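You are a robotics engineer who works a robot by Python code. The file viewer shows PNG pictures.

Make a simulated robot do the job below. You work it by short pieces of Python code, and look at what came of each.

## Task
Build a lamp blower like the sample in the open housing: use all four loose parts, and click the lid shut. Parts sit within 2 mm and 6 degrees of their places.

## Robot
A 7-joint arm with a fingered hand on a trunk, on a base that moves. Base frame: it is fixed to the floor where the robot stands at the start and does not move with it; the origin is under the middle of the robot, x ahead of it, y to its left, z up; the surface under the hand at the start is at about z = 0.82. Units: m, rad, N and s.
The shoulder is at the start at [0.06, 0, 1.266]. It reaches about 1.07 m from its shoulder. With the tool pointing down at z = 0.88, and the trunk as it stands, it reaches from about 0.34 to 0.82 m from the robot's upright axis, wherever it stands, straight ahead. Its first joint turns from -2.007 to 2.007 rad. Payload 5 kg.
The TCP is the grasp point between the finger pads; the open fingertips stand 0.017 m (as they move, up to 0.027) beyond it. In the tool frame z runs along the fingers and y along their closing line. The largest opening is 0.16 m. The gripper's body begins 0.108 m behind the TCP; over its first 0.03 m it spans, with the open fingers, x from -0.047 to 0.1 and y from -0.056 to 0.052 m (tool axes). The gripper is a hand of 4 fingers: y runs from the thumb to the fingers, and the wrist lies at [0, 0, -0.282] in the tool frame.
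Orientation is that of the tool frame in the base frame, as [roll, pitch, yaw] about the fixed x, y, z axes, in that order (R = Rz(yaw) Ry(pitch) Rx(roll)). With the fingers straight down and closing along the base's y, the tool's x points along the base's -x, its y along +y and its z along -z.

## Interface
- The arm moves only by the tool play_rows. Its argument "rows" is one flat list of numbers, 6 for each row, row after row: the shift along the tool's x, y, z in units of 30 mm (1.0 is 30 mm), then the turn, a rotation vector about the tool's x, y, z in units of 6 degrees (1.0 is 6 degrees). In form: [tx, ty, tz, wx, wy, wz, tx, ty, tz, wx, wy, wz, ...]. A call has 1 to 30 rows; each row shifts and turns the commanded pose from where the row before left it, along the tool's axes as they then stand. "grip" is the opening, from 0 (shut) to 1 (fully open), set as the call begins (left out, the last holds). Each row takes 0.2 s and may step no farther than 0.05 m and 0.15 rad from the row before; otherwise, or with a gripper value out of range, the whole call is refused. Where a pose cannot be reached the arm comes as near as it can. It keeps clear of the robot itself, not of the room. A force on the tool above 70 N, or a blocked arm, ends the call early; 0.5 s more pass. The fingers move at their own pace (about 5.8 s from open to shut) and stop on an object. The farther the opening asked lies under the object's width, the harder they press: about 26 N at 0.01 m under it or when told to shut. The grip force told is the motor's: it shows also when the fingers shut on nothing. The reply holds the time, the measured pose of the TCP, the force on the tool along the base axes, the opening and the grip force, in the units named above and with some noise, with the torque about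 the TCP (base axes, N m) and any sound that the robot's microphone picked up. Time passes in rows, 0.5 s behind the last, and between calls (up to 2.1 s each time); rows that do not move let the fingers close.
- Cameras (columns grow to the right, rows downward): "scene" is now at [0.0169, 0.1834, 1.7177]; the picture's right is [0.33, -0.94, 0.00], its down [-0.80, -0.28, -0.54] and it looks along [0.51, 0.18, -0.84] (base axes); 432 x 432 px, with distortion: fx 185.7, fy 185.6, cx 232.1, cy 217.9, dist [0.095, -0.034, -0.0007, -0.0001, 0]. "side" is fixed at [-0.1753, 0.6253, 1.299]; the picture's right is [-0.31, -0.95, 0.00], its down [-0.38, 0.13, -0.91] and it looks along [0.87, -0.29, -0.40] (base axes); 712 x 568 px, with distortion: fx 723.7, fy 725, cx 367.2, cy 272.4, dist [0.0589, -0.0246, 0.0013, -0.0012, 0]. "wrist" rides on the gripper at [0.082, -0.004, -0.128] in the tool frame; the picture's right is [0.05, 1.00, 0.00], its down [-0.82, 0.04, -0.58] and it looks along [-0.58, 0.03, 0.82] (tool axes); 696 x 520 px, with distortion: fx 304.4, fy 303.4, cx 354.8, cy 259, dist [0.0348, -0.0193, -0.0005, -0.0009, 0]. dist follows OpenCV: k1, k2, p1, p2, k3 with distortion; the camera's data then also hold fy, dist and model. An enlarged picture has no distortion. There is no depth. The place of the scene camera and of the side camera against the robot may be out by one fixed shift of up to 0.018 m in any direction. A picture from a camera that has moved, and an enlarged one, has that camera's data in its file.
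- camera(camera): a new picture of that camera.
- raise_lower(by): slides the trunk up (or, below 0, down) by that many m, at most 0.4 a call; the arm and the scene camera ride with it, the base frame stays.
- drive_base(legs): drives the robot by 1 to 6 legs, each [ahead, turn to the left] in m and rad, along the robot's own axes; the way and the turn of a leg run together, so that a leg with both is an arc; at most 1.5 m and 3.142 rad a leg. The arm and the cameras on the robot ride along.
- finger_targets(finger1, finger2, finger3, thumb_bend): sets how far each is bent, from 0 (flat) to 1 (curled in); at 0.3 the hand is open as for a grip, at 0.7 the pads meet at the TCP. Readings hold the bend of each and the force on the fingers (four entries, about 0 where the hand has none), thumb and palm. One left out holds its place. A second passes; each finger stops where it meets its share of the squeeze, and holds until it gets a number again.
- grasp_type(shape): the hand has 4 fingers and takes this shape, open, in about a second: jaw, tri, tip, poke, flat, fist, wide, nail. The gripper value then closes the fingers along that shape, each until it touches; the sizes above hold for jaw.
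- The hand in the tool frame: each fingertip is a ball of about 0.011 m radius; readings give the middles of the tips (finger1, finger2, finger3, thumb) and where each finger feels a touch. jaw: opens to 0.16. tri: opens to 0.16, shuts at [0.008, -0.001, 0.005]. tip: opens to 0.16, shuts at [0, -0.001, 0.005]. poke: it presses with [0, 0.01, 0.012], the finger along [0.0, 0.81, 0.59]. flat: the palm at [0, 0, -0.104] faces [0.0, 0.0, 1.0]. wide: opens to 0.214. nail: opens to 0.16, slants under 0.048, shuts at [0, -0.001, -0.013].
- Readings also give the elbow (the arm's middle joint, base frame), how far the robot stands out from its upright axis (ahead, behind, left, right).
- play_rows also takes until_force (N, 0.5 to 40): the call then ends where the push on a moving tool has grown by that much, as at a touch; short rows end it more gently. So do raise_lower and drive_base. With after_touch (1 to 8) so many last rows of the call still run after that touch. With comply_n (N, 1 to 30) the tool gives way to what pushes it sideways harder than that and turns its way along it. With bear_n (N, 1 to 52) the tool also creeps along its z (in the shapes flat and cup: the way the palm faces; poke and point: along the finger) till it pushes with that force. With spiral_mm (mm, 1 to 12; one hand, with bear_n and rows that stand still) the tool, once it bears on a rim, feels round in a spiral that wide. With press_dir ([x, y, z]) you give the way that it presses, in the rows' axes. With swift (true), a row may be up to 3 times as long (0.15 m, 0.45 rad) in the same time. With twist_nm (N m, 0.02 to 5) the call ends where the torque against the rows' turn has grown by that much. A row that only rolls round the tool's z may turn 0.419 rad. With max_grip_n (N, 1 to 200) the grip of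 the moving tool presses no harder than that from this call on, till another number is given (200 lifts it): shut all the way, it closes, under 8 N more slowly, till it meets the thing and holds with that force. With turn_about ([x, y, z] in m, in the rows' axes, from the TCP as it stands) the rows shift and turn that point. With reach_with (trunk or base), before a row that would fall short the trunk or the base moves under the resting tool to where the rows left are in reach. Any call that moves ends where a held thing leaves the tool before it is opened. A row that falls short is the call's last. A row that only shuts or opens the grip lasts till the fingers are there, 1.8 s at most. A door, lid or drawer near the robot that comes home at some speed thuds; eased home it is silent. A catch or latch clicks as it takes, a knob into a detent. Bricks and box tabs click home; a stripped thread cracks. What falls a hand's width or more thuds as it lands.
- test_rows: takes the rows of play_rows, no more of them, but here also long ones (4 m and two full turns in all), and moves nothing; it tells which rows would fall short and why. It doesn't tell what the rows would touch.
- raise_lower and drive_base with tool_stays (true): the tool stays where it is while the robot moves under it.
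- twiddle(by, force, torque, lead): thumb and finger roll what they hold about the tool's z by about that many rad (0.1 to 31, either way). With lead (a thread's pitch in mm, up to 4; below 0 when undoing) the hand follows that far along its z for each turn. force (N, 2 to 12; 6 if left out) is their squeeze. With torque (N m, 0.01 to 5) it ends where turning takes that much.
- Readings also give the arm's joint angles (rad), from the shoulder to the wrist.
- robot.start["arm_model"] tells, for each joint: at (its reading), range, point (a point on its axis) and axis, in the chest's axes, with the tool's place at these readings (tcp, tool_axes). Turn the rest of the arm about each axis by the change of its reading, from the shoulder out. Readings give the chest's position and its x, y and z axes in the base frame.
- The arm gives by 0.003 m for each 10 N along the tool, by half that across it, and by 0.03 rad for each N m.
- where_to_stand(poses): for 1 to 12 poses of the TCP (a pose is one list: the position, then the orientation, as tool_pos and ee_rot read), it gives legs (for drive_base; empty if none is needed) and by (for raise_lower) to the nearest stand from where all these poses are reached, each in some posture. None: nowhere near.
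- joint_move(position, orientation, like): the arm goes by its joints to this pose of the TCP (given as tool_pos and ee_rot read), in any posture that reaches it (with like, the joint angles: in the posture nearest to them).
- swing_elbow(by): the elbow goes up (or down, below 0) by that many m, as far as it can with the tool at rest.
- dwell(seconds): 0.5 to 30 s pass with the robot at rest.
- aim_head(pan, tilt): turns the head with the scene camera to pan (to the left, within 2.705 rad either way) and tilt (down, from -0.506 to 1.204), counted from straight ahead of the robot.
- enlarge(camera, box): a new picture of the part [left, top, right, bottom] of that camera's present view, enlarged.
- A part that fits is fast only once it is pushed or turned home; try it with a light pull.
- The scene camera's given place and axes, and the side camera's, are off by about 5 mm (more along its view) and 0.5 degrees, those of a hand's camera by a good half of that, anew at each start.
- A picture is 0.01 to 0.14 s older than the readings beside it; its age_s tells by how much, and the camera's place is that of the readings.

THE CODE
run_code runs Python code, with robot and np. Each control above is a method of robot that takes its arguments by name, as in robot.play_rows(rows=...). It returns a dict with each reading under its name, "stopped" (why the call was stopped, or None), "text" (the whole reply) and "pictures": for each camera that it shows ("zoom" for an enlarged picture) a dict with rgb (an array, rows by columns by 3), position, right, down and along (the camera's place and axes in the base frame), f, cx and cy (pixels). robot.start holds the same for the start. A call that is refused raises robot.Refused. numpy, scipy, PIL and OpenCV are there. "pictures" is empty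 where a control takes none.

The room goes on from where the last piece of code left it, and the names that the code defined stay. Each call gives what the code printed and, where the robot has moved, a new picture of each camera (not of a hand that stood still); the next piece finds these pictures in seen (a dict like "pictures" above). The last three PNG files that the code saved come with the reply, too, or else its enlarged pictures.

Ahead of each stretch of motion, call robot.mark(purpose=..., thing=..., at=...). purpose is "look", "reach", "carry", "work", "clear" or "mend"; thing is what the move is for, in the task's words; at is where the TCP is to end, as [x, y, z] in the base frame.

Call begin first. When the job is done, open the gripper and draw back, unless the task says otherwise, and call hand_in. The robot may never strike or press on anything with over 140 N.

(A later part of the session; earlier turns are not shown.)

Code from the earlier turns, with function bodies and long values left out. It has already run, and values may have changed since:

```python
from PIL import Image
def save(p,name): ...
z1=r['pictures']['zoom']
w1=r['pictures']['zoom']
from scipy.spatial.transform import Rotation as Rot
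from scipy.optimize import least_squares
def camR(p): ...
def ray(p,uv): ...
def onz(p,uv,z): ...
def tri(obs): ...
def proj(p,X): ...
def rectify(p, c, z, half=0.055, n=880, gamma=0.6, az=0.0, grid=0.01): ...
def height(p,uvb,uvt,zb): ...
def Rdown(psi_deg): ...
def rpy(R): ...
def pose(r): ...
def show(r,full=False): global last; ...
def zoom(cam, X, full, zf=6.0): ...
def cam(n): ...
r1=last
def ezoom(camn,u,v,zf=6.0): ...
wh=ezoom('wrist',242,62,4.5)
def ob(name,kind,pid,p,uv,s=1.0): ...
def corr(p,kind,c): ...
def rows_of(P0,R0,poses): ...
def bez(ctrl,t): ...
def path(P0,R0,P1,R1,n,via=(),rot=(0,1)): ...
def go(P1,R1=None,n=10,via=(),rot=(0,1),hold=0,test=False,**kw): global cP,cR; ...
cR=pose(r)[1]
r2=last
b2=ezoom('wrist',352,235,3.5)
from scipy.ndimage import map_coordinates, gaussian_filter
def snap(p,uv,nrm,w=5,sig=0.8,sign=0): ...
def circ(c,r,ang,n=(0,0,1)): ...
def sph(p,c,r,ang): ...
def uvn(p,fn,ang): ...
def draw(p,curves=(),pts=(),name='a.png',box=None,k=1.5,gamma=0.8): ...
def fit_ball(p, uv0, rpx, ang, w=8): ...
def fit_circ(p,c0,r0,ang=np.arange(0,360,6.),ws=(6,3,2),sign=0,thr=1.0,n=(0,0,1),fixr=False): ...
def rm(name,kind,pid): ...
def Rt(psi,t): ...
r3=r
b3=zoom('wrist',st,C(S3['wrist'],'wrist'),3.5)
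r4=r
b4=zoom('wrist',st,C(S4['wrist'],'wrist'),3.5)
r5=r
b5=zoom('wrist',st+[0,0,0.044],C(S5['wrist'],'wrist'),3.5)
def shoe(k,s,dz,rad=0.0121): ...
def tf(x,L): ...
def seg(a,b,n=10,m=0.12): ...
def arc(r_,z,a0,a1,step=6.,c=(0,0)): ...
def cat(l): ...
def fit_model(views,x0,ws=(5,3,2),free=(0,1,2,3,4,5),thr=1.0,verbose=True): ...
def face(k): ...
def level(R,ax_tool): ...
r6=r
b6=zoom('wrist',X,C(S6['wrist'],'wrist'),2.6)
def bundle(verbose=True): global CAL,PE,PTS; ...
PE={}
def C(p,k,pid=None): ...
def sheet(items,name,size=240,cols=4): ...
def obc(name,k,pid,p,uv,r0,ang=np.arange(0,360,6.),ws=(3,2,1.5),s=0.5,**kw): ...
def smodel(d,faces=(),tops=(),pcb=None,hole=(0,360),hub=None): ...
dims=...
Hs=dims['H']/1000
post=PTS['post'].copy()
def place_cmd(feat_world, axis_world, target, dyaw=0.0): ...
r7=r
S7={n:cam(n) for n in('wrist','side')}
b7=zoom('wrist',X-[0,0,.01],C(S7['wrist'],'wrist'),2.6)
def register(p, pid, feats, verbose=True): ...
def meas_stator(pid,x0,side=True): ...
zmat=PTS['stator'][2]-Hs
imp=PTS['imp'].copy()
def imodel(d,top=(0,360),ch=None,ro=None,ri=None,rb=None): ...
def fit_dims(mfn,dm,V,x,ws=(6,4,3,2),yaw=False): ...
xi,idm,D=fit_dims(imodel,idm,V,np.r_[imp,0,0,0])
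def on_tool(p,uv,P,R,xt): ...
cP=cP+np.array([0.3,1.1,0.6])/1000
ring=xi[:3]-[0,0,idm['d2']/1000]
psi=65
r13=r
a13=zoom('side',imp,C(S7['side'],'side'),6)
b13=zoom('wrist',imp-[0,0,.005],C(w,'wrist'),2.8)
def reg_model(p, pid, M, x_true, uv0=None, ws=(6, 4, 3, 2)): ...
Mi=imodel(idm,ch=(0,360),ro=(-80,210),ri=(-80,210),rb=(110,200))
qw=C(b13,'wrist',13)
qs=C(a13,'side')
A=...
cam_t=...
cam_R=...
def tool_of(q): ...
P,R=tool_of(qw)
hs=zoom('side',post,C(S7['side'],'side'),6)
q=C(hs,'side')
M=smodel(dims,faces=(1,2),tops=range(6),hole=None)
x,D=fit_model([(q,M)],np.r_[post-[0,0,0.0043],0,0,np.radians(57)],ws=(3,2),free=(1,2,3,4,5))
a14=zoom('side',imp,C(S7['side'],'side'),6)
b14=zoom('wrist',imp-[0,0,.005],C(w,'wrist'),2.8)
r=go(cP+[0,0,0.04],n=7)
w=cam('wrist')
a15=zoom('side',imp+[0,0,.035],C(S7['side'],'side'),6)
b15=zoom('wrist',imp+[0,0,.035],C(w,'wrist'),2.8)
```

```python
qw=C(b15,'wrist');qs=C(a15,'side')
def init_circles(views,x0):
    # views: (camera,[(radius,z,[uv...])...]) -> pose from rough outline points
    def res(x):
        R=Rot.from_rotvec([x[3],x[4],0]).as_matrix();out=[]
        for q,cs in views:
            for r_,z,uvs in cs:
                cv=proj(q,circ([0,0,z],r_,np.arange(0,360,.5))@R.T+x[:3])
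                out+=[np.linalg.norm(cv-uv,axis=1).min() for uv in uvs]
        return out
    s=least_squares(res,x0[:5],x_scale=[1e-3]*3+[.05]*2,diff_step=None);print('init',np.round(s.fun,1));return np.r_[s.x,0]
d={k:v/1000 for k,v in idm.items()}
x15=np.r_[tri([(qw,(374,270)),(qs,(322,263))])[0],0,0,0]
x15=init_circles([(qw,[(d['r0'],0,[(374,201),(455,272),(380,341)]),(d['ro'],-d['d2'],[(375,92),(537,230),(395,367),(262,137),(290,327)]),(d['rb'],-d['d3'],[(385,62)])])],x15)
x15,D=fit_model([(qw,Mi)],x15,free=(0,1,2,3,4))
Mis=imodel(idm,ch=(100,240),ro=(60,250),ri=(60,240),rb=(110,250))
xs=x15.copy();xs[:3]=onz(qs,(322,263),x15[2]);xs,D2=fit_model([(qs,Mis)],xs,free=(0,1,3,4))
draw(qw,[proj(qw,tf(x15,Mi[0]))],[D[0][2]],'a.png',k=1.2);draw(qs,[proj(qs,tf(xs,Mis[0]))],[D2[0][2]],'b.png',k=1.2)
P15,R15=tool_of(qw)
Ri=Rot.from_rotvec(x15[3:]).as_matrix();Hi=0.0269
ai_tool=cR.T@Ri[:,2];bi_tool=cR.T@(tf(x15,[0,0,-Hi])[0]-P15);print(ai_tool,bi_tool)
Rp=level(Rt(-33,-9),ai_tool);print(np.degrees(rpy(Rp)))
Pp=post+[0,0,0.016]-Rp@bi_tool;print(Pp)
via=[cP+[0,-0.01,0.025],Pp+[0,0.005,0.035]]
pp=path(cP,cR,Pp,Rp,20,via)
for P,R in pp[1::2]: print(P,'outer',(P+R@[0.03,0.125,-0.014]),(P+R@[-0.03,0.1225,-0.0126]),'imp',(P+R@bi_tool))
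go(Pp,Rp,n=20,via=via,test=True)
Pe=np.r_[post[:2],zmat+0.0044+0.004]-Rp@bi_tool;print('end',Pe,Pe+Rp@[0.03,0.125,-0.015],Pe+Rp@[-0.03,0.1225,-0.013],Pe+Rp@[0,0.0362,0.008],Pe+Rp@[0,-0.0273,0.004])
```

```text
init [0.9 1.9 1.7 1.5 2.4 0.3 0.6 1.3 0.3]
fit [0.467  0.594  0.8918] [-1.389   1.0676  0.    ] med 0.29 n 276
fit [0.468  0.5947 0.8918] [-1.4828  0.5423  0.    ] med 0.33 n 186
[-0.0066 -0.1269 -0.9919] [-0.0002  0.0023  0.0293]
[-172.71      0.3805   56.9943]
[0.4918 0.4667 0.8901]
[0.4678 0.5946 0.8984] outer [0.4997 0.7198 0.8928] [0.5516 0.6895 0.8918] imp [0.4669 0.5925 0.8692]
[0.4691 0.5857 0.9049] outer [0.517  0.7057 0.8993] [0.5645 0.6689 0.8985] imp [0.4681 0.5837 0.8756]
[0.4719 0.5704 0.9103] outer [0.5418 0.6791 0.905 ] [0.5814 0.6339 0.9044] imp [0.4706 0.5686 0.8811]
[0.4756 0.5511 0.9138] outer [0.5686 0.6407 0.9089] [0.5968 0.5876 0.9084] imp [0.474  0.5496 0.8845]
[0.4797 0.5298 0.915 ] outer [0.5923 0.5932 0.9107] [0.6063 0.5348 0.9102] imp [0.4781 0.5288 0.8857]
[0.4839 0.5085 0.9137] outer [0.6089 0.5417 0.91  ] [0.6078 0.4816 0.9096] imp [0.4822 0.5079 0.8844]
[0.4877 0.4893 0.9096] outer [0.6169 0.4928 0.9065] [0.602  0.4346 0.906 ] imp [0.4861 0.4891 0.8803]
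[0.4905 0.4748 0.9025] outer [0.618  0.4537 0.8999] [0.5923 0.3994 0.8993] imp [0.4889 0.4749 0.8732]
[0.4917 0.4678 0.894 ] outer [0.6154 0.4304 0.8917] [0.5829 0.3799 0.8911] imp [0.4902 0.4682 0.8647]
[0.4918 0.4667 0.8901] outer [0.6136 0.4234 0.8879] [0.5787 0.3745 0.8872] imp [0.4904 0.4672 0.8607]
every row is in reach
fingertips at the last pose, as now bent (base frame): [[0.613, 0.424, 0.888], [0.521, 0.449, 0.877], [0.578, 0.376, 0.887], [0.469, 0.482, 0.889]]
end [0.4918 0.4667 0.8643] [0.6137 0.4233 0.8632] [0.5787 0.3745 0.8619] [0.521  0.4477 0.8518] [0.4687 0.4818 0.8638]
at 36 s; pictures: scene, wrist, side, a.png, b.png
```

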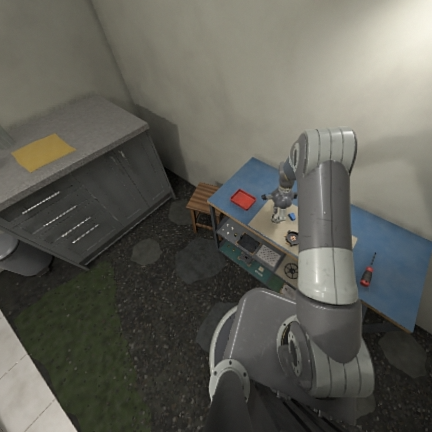

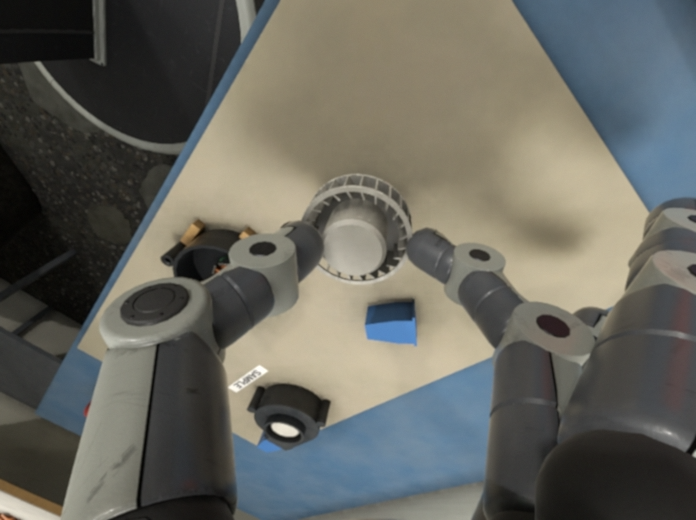

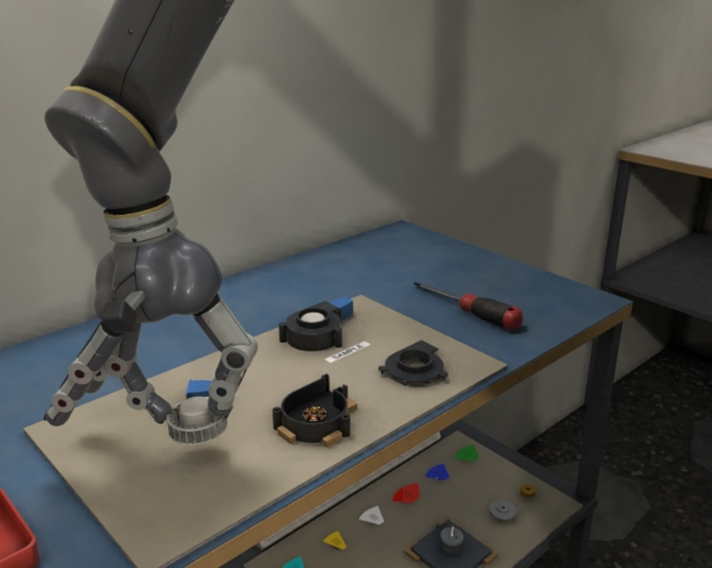

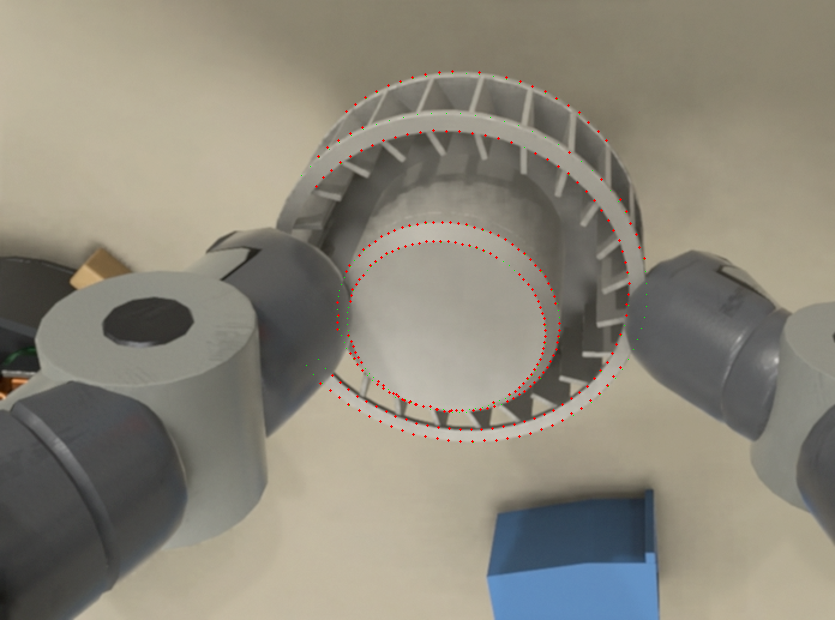

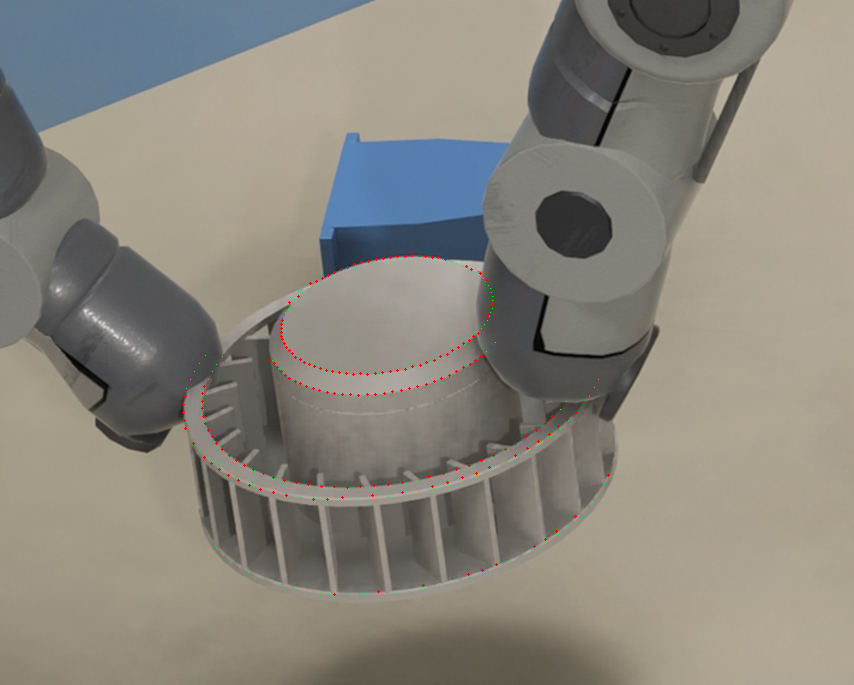

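```python
Rp=level(Rt(-31,-9),ai_tool);Pp=post+[0,0,0.011]-Rp@bi_tool
via=[cP+[0,-0.01,0.02],Pp+[0,0.003,0.04]]
robot.mark(purpose='carry',thing='impeller (loose part)',at=[float(v) for v in Pe])
r=go(Pp,Rp,n=20,via=via,hold=3)
r16=r;w=cam('wrist');X=post+[0,0,0.014];a16=zoom('side',X,C(S7['side'],'side'),6);b16=zoom('wrist',X,C(w,'wrist'),2.4)
save(a16,'a.png');draw(b16,name='b.png',k=1,gamma=.7);
```

```text
t: 41.0
tool_pos: [0.4912, 0.4673, 0.8844]
ee_rot: [-3.014, 0.009, 1.028]
contact_force: [-0.6, 0.6, -0.2]
mean force: [0.23, -0.05, -0.46]
ft_torque: [0.0, 0.04, 0.0]
finger_gap: 0.1414
finger_force: 4.7
shape: fingers
bend: [0.01, 0.57, 0.02, 0.63]
finger forces: [0.1, 4.9, 0.1, 0.0, 4.9, 0.0]
fingertips: [[0.03, 0.1254, -0.0152], [0.0004, 0.0362, 0.008], [-0.0299, 0.1228, -0.0131], [-0.0001, -0.0273, 0.004]]
touch: [-, [0.001, 0.028, 0.0092], -, [-0.002, -0.0172, 0.0088]]
joint angles: [-0.288, 0.833, -0.387, 1.958, 0.62, 0.679, 0.417]
joints allow a turn about the tool's z of: [3.142, -4.712]
cmd [0.4918 0.4668 0.8851] err [-0.6164  0.512  -0.65  ] rot err deg [-0.1052  0.0873 -0.0944]
at 41 s; pictures: scene, wrist, side, a.png, b.png
```

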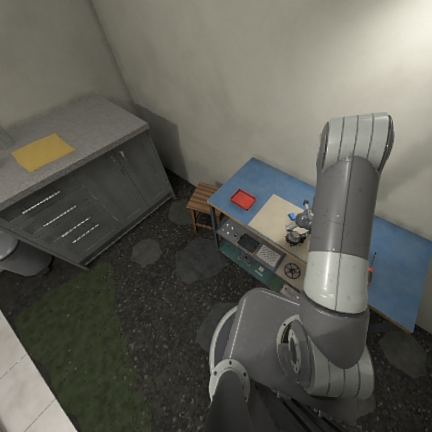

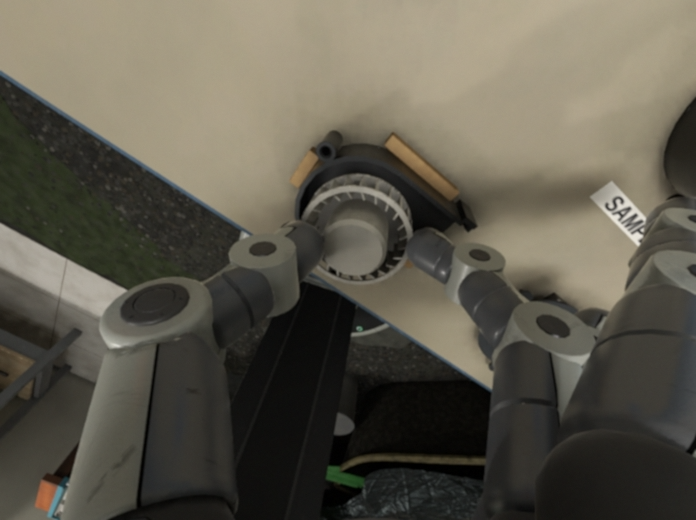

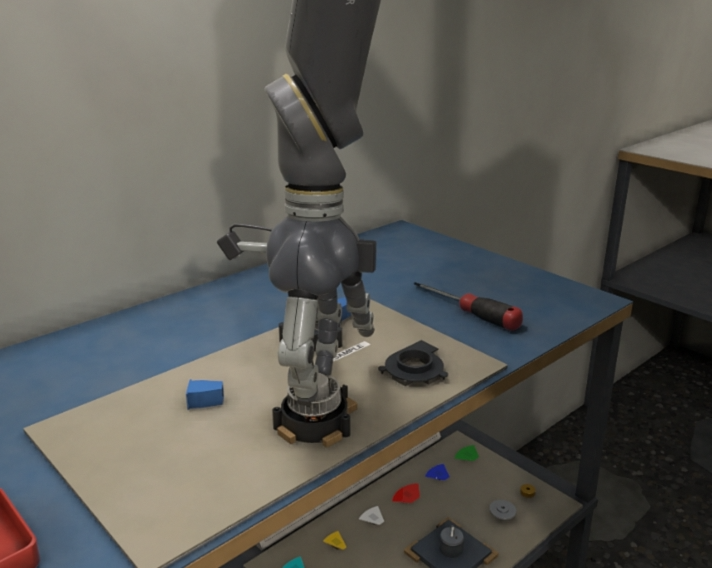

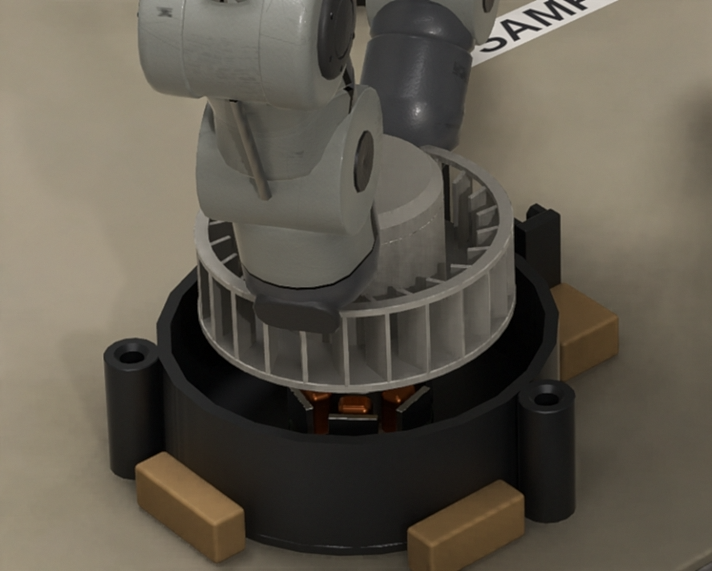

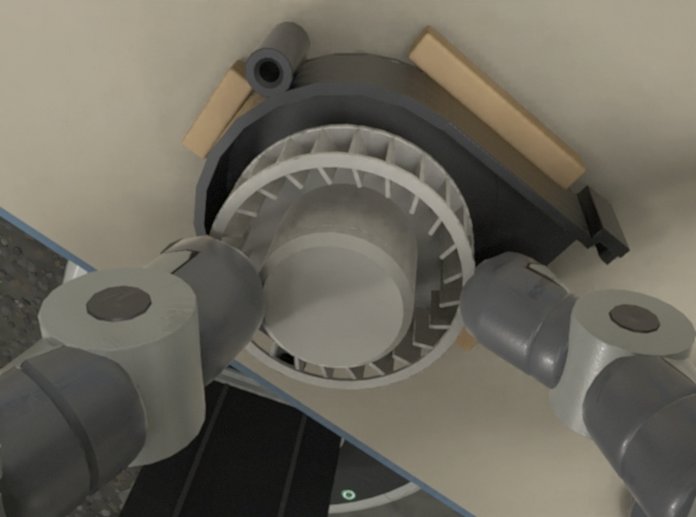

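```python
zr=(PTS['bossA'][2]+PTS['bossB'][2])/2;azh=np.radians(25)
eu=np.array([np.cos(azh-np.pi/2),np.sin(azh-np.pi/2),0]);ev=np.array([np.cos(azh),np.sin(azh),0])
for n in('bossA','bossB'): print(n,(PTS[n]-post)@np.c_[eu,ev]*1000)
c0=post+0.04*eu+0.02*ev
I=Image.new('RGB',(1200,1200))
for i,q in enumerate([C(z1,'side'),C(wh,'wrist',1),C(b7,'wrist',7),C(b6,'wrist',6)]):
    I.paste(rectify(q,c0,zr,half=0.025,n=600,gamma=0.5,az=azh,grid=0.005),((i%2)*600,(i//2)*600))
I.save('a.png')
```

```text
bossA [-35.647  20.995]
bossB [ 10.3958 -40.1139]
at 41 s; pictures: a.png
```

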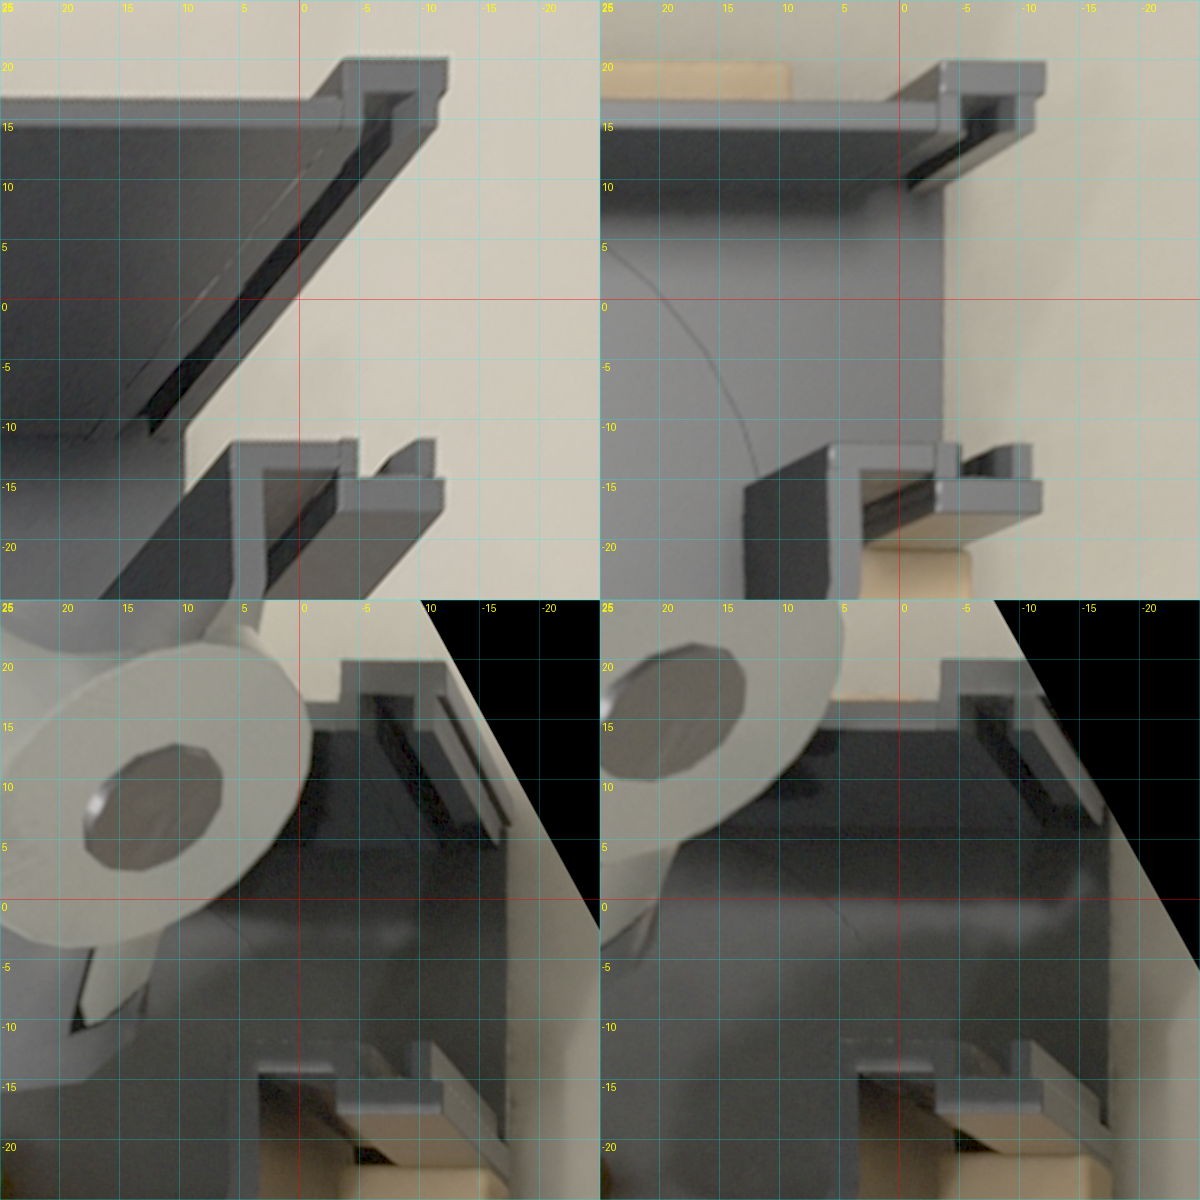

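```python
hd=dict(vi=34.6,vo=37.0,vl=8.5,vlo=6.1,u0=43.1,u1=51.8,vs=37.5,vso=40.2,vt=5.45,vto=2.75,ua=44.9,ub=49.3,uc=50.95,bAu=-35.8,bAv=20.7,bBu=10.7,bBv=-40.0,rb=5.05)
def hmodel(d,parts):
    d={k:v/1000 for k,v in d.items()};S_=lambda u0,v0,u1,v1,n=6,m=.15:seg([u0,v0,0],[u1,v1,0],n,m)
    E=dict(A=[arc(d['rb'],0,0,360,10,(d['bAu'],d['bAv']))],B=[arc(d['rb'],0,0,360,10,(d['bBu'],d['bBv']))],
      wall=[S_(0.002,d['vi'],d['u0'],d['vi'],14,.05),S_(0.002,d['vo'],d['u0'],d['vo'],14,.05)],
      up=[S_(d['u0'],d['vso'],d['u1'],d['vso'],10),S_(d['u0'],d['vs'],d['u0'],d['vso'],5,.25),S_(d['u1'],d['vs'],d['u1'],d['vso'],5,.25),S_(d['ua']+.001,d['vs'],d['ub']-.001,d['vs'],4),S_(d['uc'],d['vi'],d['uc'],d['vs'],4,.25),S_(d['ua'],d['vi'],d['ua'],d['vs'],4,.25),S_(d['ub'],d['vi'],d['ub'],d['vs'],4,.25)],
      lo=[S_(d['u0'],d['vto'],d['u1'],d['vto'],10),S_(d['u0'],d['vt'],d['u0'],d['vto'],5,.25),S_(d['u1'],d['vt'],d['u1'],d['vto'],5,.25),S_(d['ua']+.001,d['vt'],d['ub']-.001,d['vt'],4),S_(d['uc'],d['vl'],d['uc'],d['vt'],4,.25),S_(d['ua'],d['vl'],d['ua'],d['vt'],4,.25),S_(d['ub'],d['vl'],d['ub'],d['vt'],4,.25),S_(0.036,d['vl'],d['u0'],d['vl']),S_(0.0375,d['vlo'],d['u0'],d['vlo'])])
    return cat([s for p in parts for s in E[p]])
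ALL=('A','B','wall','up','lo')
V=[(C(z1,'side'),dict(parts=ALL)),(C(hs,'side'),dict(parts=ALL)),(C(wh,'wrist',1),dict(parts=ALL)),(C(b7,'wrist',7),dict(parts=('A','B','up','lo'))),(C(b6,'wrist',6),dict(parts=('A','B','lo')))]
xh,hd,D=fit_dims(hmodel,hd,V,np.r_[post[:2],zr,0,0,np.radians(24.55-90)],ws=(2,1.5,1.5),yaw=True)
print('post in housing',(Rot.from_rotvec(xh[3:]).inv().apply(post-xh[:3]))*1000)
for p,kw in V: fit_model([(p,hmodel(hd,**kw))],xh,ws=(1.5,),free=(0,1,5))
def coarse(q,M,x,rng=14):
    g=gaussian_filter(np.sqrt(q['rgb'].astype(float).mean(2)),1.0);gy,gx=np.gradient(g)
    U=proj(q,tf(x,M[0]));t=proj(q,tf(x,M[0]+M[1]*1e-4))-U;t/=np.linalg.norm(t,axis=1)[:,None];N=np.c_[t[:,1],-t[:,0]];best=None
    for du in np.arange(-rng,rng+1):
        for dv_ in np.arange(-rng,rng+1):
            xy=(U+[du,dv_]).T[::-1];sc=np.sqrt(np.abs(map_coordinates(gx,xy,order=1)*N[:,0]+map_coordinates(gy,xy,order=1)*N[:,1])).sum()
            if best is None or sc>best[0]: best=(sc,du,dv_)
    c=tf(x,M[0]).mean(0);o,d_=ray(q,proj(q,c)[0]+best[1:]);x=np.array(x);x[:3]+=o+d_*np.linalg.norm(c-o)-c;return x
def reg_h(p,pid,parts):
    PE.pop(('wrist',pid),None);q=C(p,'wrist');M=hmodel(hd,parts)
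    x,D=fit_model([(q,M)],coarse(q,M,xh),ws=(3,2,1.5),free=(0,1,2),thr=0.7);PE[('wrist',pid)]=np.r_[camR(q).T@(xh[:3]-x[:3]),0,0,0];print('cam shift',(xh[:3]-x[:3])*1000);return M,D
Mh,Dh=reg_h(b16,16,('A','wall','up'))
qw=C(b16,'wrist',16);qs=C(a16,'side')
Mi=imodel(idm,top=(160,480),ch=(-30,120),ro=[(-15,120),(195,315)],ri=[(-15,120),(195,315)],rb=(10,100))
Mis=imodel(idm,top=(200,300),ch=(200,260),ro=[(60,120),(170,300)],ri=[(60,120),(170,300)],rb=(100,250))
x16=np.r_[post+[0,0,0.011+Hi],0,0,0];x16=coarse(qw,Mi,x16)
xa,D=fit_model([(qw,Mi)],x16,free=(0,1,2,3,4));print((tf(xa,[0,0,-Hi])[0]-post)*1000)
x16,D=fit_model([(qw,Mi),(qs,Mis)],xa,ws=(3,2,2),free=(0,1,2,3,4));bot=tf(x16,[0,0,-Hi])[0];ax=Rot.from_rotvec(x16[3:]).as_matrix()[:,2];print(ax,(bot-post)*1000)
draw(qw,[proj(qw,tf(x16,Mi[0])),proj(qw,tf(xh,Mh[0]))],[D[0][2],Dh[0][2]],'a.png',k=1.4,gamma=.6);draw(qs,[proj(qs,tf(x16,Mis[0]))],[D[1][2]],'b.png',k=2,box=(150,100,600,450));
```

```text
[ 0.4906  0.4666  0.8507  0.      0.     -1.1438] -65.53235355304494 {'vi': 34.54, 'vo': 36.98, 'vl': 8.38, 'vlo': 6.05, 'u0': 42.4, 'u1': 51.35, 'vs': 37.55, 'vso': 40.41, 'vt': 5.68, 'vto': 2.64, 'ua': 44.17, 'ub': 48.63, 'uc': 50.31, 'bAu': -36.37, 'bAv': 20.61, 'bBu': 10.17, 'bBv': -40.05, 'rb': 5.05} 0.257561111449866
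post in housing [-0.5834  0.0064 -5.9588]
fit [0.4907 0.4666 0.8507] [  0.       0.     -65.4441] med 0.26 n 146
fit [0.4904 0.4667 0.8507] [  0.       0.     -65.4039] med 0.13 n 87
fit [0.4906 0.4666 0.8507] [  0.      0.    -65.517] med 0.25 n 153
fit [0.4906 0.4666 0.8507] [  0.       0.     -65.5628] med 0.2 n 127
fit [0.4907 0.4666 0.8507] [  0.       0.     -65.5635] med 0.22 n 98
fit [0.4891 0.4679 0.8494] [  0.       0.     -65.5324] med 0.32 n 78
cam shift [ 1.4889 -1.3069  1.2515]
fit [0.4919 0.467  0.8831] [0.0077 0.3231 0.    ] med 0.31 n 232
[ 1.3782 -0.1398 11.4726]
fit [0.4919 0.4669 0.8829] [-0.0494  0.437   0.    ] med 0.28 n 279
[0.0076 0.0009 1.    ] [ 1.2482 -0.2668 11.251 ]
at 41 s; pictures: a.png, b.png
```

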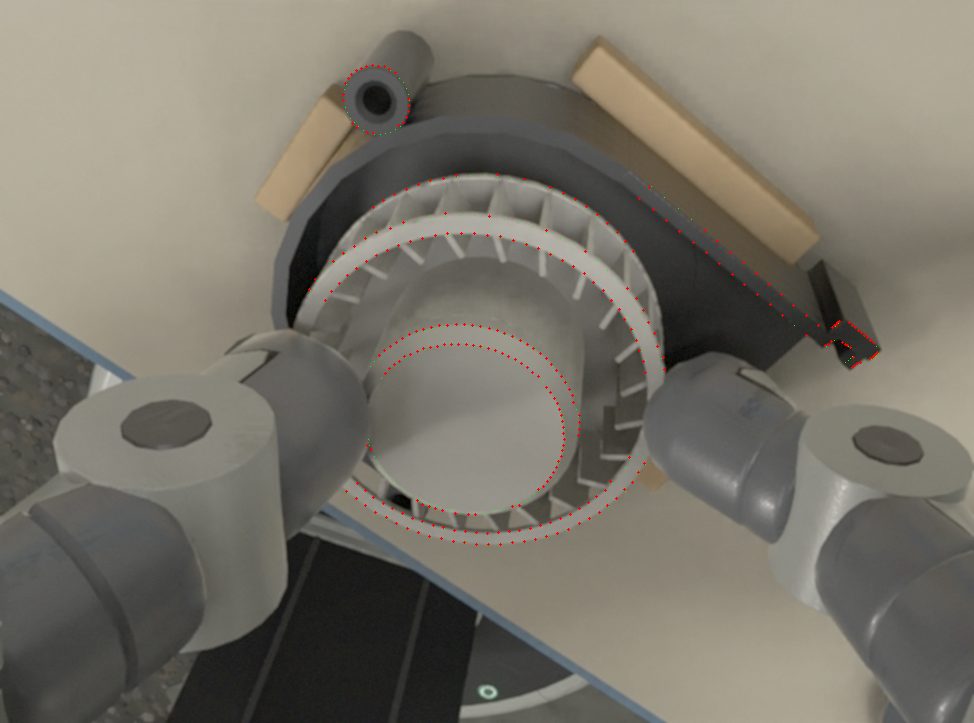

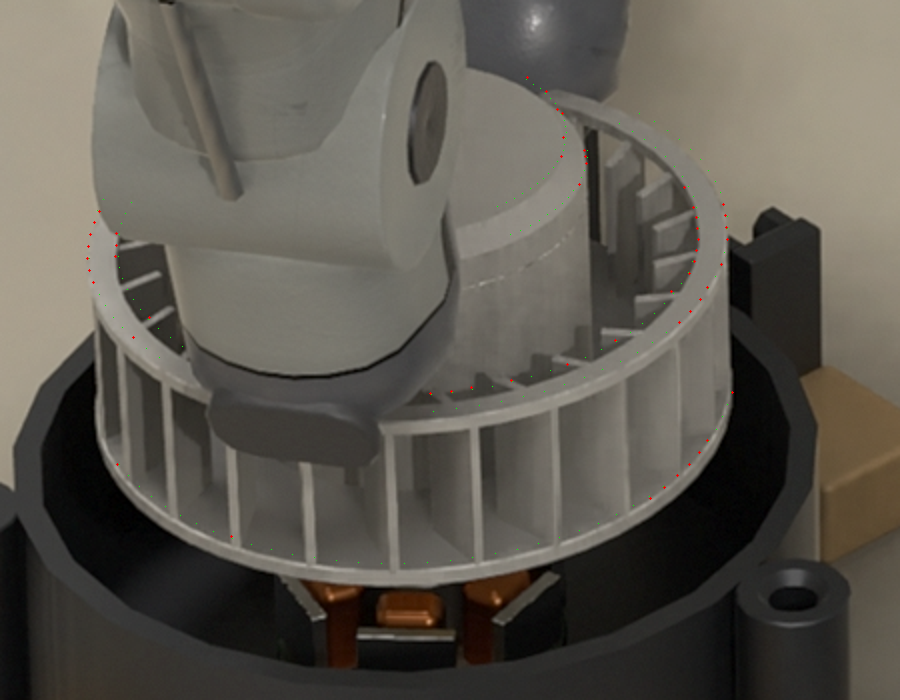

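```python
def joint(pw,pid,Dh_,Dw_,Ds_,x0,free=(0,1,2,3,4,5),xfix=None):
    # Dh_: housing edges, Dw_: part edges (wrist pictures of one pose), Ds_: part edges in the side view
    xfix=xh if xfix is None else xfix;free=list(free)
    base=C(pw,'wrist')
    def withpose(p,e):
        q=dict(p);c=corr(base,'wrist',{'wrist':e})
        for k in('position','right','down','along'): q[k]=c[k]
        return q
    def res(y):
        x=np.array(x0);x[free]=y[6:];e=y[:6];out=[]
        for p,L,ee,n in Dh_: out.append(((proj(withpose(p,e),tf(xfix,L))-ee)*n).sum(1))
        for p,L,ee,n in Dw_: out.append(((proj(withpose(p,e),tf(x,L))-ee)*n).sum(1))
        for p,L,ee,n in Ds_: out.append(((proj(p,tf(x,L))-ee)*n).sum(1))
        out=np.concatenate(out);out=np.sign(out)*0.8*np.sqrt(np.log1p((out/0.8)**2))
        return np.r_[out,e/np.array([.001]*3+[.002]*3)]
    sol=least_squares(res,np.r_[PE.get(('wrist',pid),np.zeros(6)),np.array(x0)[free]],x_scale=1e-3)
    PE[('wrist',pid)]=sol.x[:6];x=np.array(x0);x[free]=sol.x[6:];print('joint cam',sol.x[:6]*1000,'med',np.median(np.abs(sol.fun)).round(2),x[:3],np.degrees(x[3:]));return x
xa,Dw=fit_model([(qw,Mi)],xa,ws=(2,),free=(0,1,2,3,4))
xs,Ds=fit_model([(qs,Mis)],coarse(qs,Mis,xa,8),ws=(2,2),free=(0,1),thr=0.7)
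x16=joint(b16,16,Dh,Dw,Ds,xs,free=(0,1,2,3,4));bot=tf(x16,[0,0,-Hi])[0];ax=Rot.from_rotvec(x16[3:]).as_matrix()[:,2];print(ax,(bot-post)*1000)
qw=C(b16,'wrist',16);print(tool_of(qw)[0],cP)
draw(qw,[proj(qw,tf(x16,Mi[0])),proj(qw,tf(xh,Mh[0]))],[Dw[0][2],Dh[0][2]],'a.png',k=2.2,gamma=.6,box=(180,20,660,400));draw(qs,[proj(qs,tf(x16,Mis[0]))],[Ds[0][2]],'b.png',k=2,box=(150,100,600,450));
```

```text
fit [0.4919 0.467  0.883 ] [-0.025   0.3421  0.    ] med 0.28 n 230
fit [0.4916 0.4671 0.8823] [-0.025   0.3421  0.    ] med 0.41 n 135
joint cam [ 1.1978  0.78   -0.3555 -0.6148  2.7708  2.9752] med 0.36 [0.4917 0.467  0.8823] [-0.0981  0.2384  0.    ]
[0.0042 0.0017 1.    ] [ 1.1417 -0.1749 10.6843]
[0.493  0.4666 0.8845] [0.4918 0.4668 0.8851]
at 41 s; pictures: a.png, b.png
```

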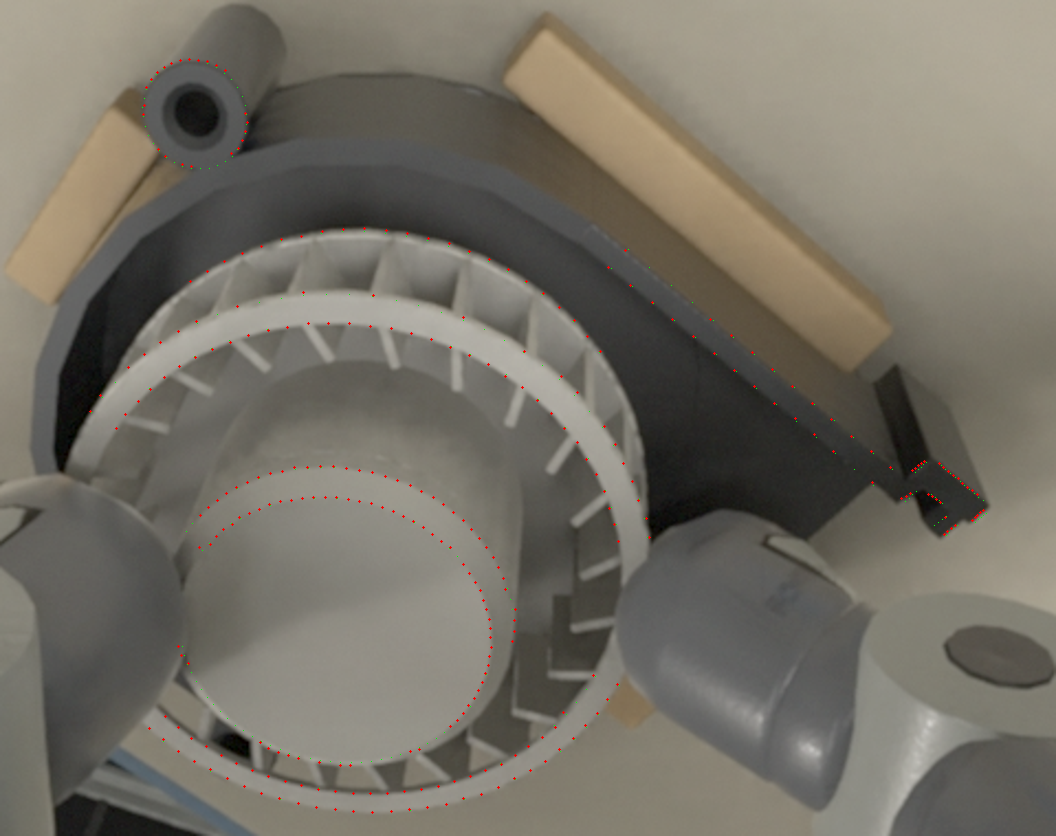

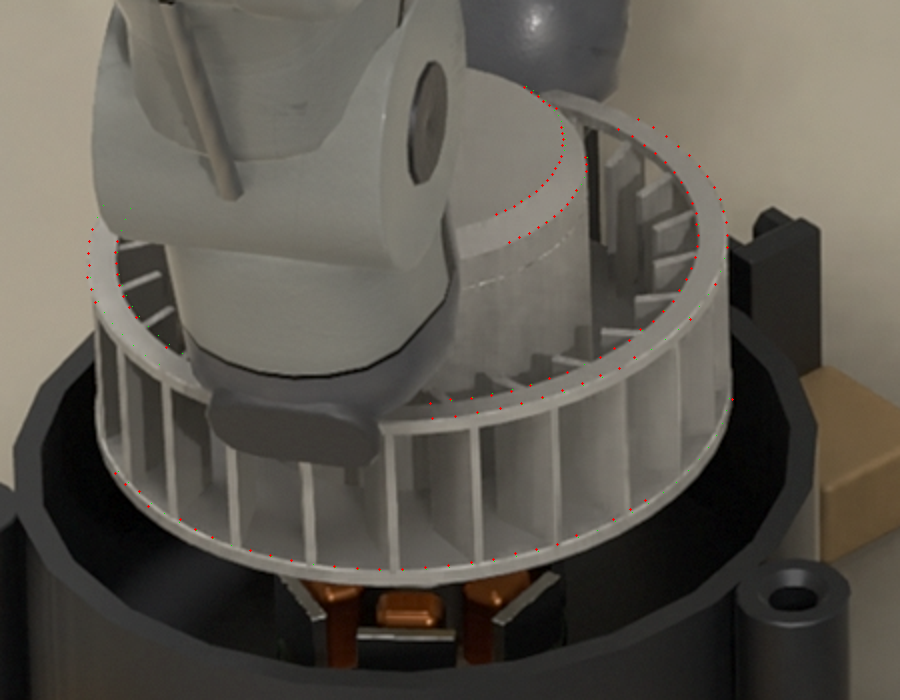

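```python
def cam_store(q,x): return camR(q).T@(x[:3]-q['position']),camR(q).T@Rot.from_rotvec(x[3:]).as_matrix()
def cam_restore(q,s): return np.r_[q['position']+camR(q)@s[0],Rot.from_matrix(camR(q)@s[1]).as_rotvec()]
imp_cam=cam_store(qw,x16)
dxy=np.r_[(post-bot)[:2],0]
r=go(cP+dxy+[0,0,-0.0215],n=16,via=[cP+dxy+[0,0,-0.001],cP+dxy+[0,0,-0.002],cP+dxy+[0,0,-0.004]],until_force=2.5)
def meas_imp(pid):
    w=cam('wrist');X=post+[0,0,0.008];a=zoom('side',X,C(S7['side'],'side'),6);b=zoom('wrist',X,C(w,'wrist'),2.2)
    Mh,Dh=reg_h(b,pid,('A','wall','up'));qw=C(b,'wrist',pid);qs=C(a,'side')
    x=cam_restore(qw,imp_cam);print('if unmoved',(tf(x,[0,0,-Hi])[0]-post)*1000)
    xa,Dw=fit_model([(qw,Mi)],coarse(qw,Mi,x),ws=(4,3,2),free=(0,1,2,3,4))
    xs,Ds=fit_model([(qs,Mis)],coarse(qs,Mis,xa,8),ws=(2,2),free=(0,1),thr=0.7)
    x=joint(b,pid,Dh,Dw,Ds,xs,free=(0,1,2,3,4));qw=C(b,'wrist',pid)
    print('axis',Rot.from_rotvec(x[3:]).as_matrix()[:,2],'bottom-post',(tf(x,[0,0,-Hi])[0]-post)*1000,'top over mat',(x[2]-zmat)*1000)
    draw(qw,[proj(qw,tf(x,Mi[0])),proj(qw,tf(xh,Mh[0]))],[],'a.png',k=1.3,gamma=.6);draw(qs,[proj(qs,tf(x,Mis[0]))],[],'b.png',k=1.3);return x
Mis=imodel(idm,top=(200,300),ch=(200,260),ro=[(60,110),(230,300)],ri=[(60,120),(200,300)])
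x17=meas_imp(17)
```

```text
t: 44.4
tool_pos: [0.4905, 0.4664, 0.8645]
ee_rot: [-3.014, 0.009, 1.028]
contact_force: [0.1, -0.4, -0.1]
ft_torque: [0.0, 0.0, -0.01]
finger_gap: 0.1414
finger_force: 4.9
shape: fingers
bend: [0.01, 0.57, 0.02, 0.63]
finger forces: [0.0, 5.0, 0.0, 0.0, 4.9, 0.0]
fingertips: [[0.03, 0.1254, -0.0152], [0.0004, 0.0362, 0.008], [-0.0299, 0.1228, -0.0131], [-0.0001, -0.0273, 0.004]]
touch: [-, [0.001, 0.0283, 0.0082], -, [-0.0012, -0.0168, 0.0076]]
joint angles: [-0.265, 0.874, -0.358, 1.944, 0.658, 0.641, 0.401]
joints allow a turn about the tool's z of: [3.142, -4.712]
cmd [0.4907 0.467  0.8636] err [-0.1747 -0.563   0.95  ] rot err deg [-0.1052  0.0873 -0.0944]
fit [0.4895 0.4678 0.8497] [  0.       0.     -65.5324] med 0.27 n 49
cam shift [ 1.1094 -1.1961  0.9749]
if unmoved [ 0.9308 -1.8488 -9.206 ]
fit [0.4914 0.4651 0.862 ] [-0.506   0.4813  0.1217] med 0.26 n 234
fit [0.491  0.4666 0.8612] [-0.506   0.4813  0.1217] med 0.28 n 94
joint cam [-0.0254 -0.1634 -0.5828  0.0774  0.0109  1.7544] med 0.26 [0.4905 0.4668 0.8615] [-0.5693  0.3376  0.1217]
axis [0.0059 0.0099 0.9999] bottom-post [ -0.0333  -0.659  -10.1273] top over mat 34.876671522039324
at 44 s; pictures: scene, wrist, side, a.png, b.png
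```

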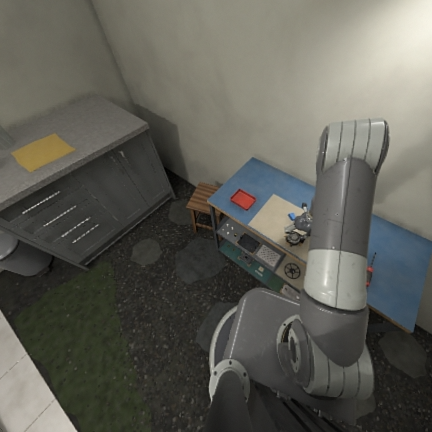

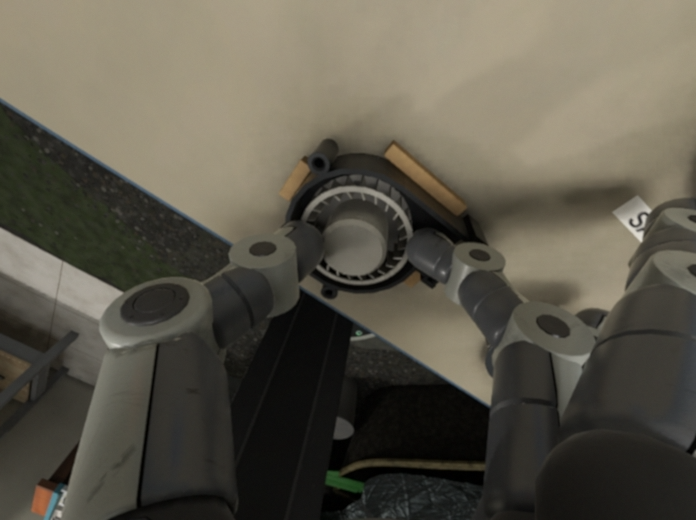

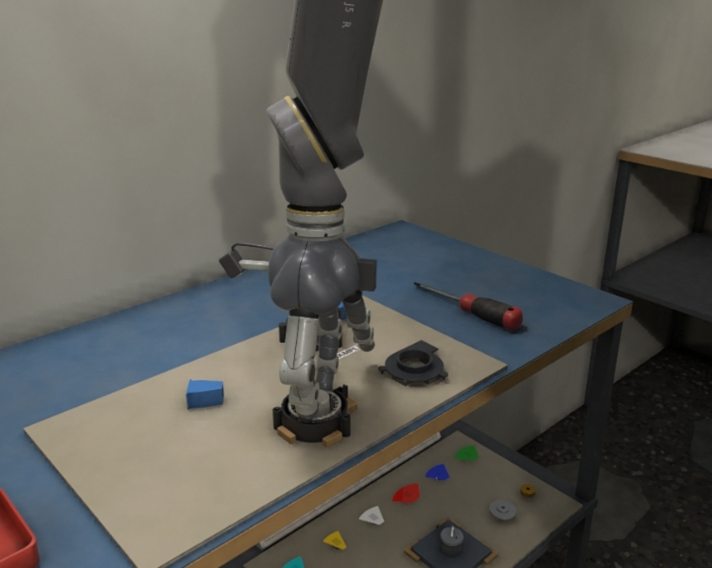

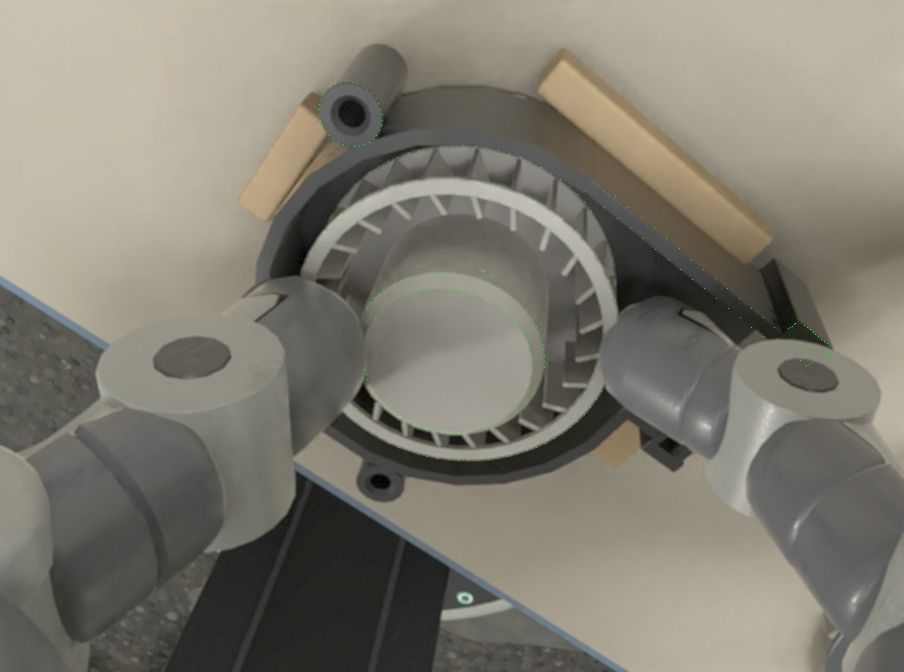

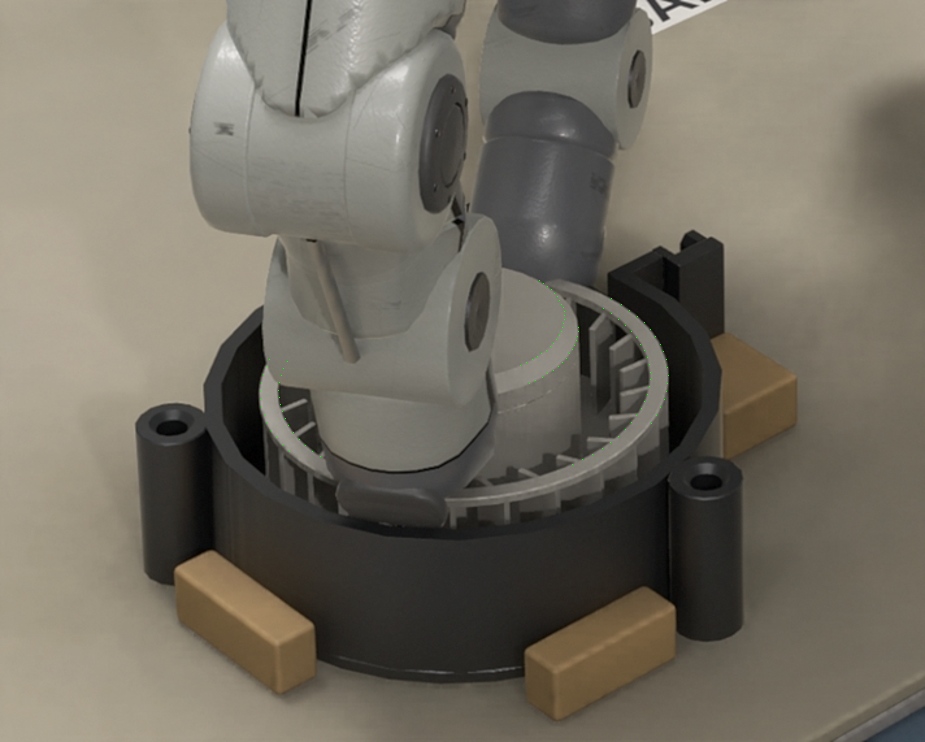

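```python
robot.mark(purpose='clear',thing='impeller (loose part)',at=[float(v) for v in cP+[0,0,0.03]])
r=robot.finger_targets(finger2=0.545,thumb_bend=0.615);show(r)
def meas_imp(pid,parts=('A','B','wall')):
    w=cam('wrist');X=post+[0,0,0.008];a=zoom('side',X,C(S7['side'],'side'),6);b=zoom('wrist',X,C(w,'wrist'),2.4)
    Mh,Dh=reg_h(b,pid,parts);qw=C(b,'wrist',pid);qs=C(a,'side')
    x=np.r_[post[:2],zmat+0.0315,0,0,0]
    xa,Dw=fit_model([(qw,Mi)],coarse(qw,Mi,x),ws=(4,3,2),free=(0,1,2,3,4))
    xs,Ds=fit_model([(qs,Mis)],coarse(qs,Mis,xa,8),ws=(2,2),free=(0,1),thr=0.7)
    x=joint(b,pid,Dh,Dw,Ds,xs,free=(0,1,2,3,4));qw=C(b,'wrist',pid)
    print('axis',Rot.from_rotvec(x[3:]).as_matrix()[:,2],'bottom-post',(tf(x,[0,0,-Hi])[0]-post)*1000,'top over mat',(x[2]-zmat)*1000)
    draw(qw,[proj(qw,tf(x,Mi[0])),proj(qw,tf(xh,Mh[0]))],[],'a.png',k=1.3,gamma=.6);draw(qs,[proj(qs,tf(x,Mis[0]))],[],'b.png',k=1.3);return x
x18=meas_imp(18)
```

```text
t: 45.5
tool_pos: [0.4904, 0.4665, 0.8644]
ee_rot: [-3.014, 0.009, 1.028]
contact_force: [-0.3, 0.4, 0.6]
mean force: [0.12, -0.14, -0.06]
ft_torque: [0.04, 0.05, -0.02]
finger_gap: 0.1468
finger_force: 0.6
shape: fingers
bend: [0.01, 0.55, 0.02, 0.6]
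finger forces: [0.0, 0.1, 0.0, 0.1, 1.3, 0.0]
fingertips: [[0.03, 0.1254, -0.0152], [-0.0005, 0.0408, 0.0069], [-0.0303, 0.122, -0.0131], [0.0001, -0.0324, 0.0042]]
touch: [-, -, -, [-0.0002, -0.0361, 0.0186]]
joint angles: [-0.265, 0.874, -0.358, 1.946, 0.658, 0.641, 0.401]
fit [0.4905 0.4666 0.8509] [  0.       0.     -65.5324] med 0.44 n 46
cam shift [ 0.0908  0.0548 -0.2225]
fit [0.4902 0.4666 0.857 ] [-0.176   0.1117  0.    ] med 0.25 n 219
fit [0.4905 0.467  0.8575] [-0.176   0.1117  0.    ] med 0.28 n 92
joint cam [-0.0332 -0.2132 -0.3997  0.0795 -0.439   2.3734] med 0.26 [0.4903 0.467  0.8576] [-0.1221 -0.0069  0.    ]
axis [-0.0001  0.0021  1.    ] bottom-post [ -0.1256  -0.1955 -13.9679] top over mat 31.03777025277732
at 46 s; pictures: scene, wrist, side, a.png, b.png
```

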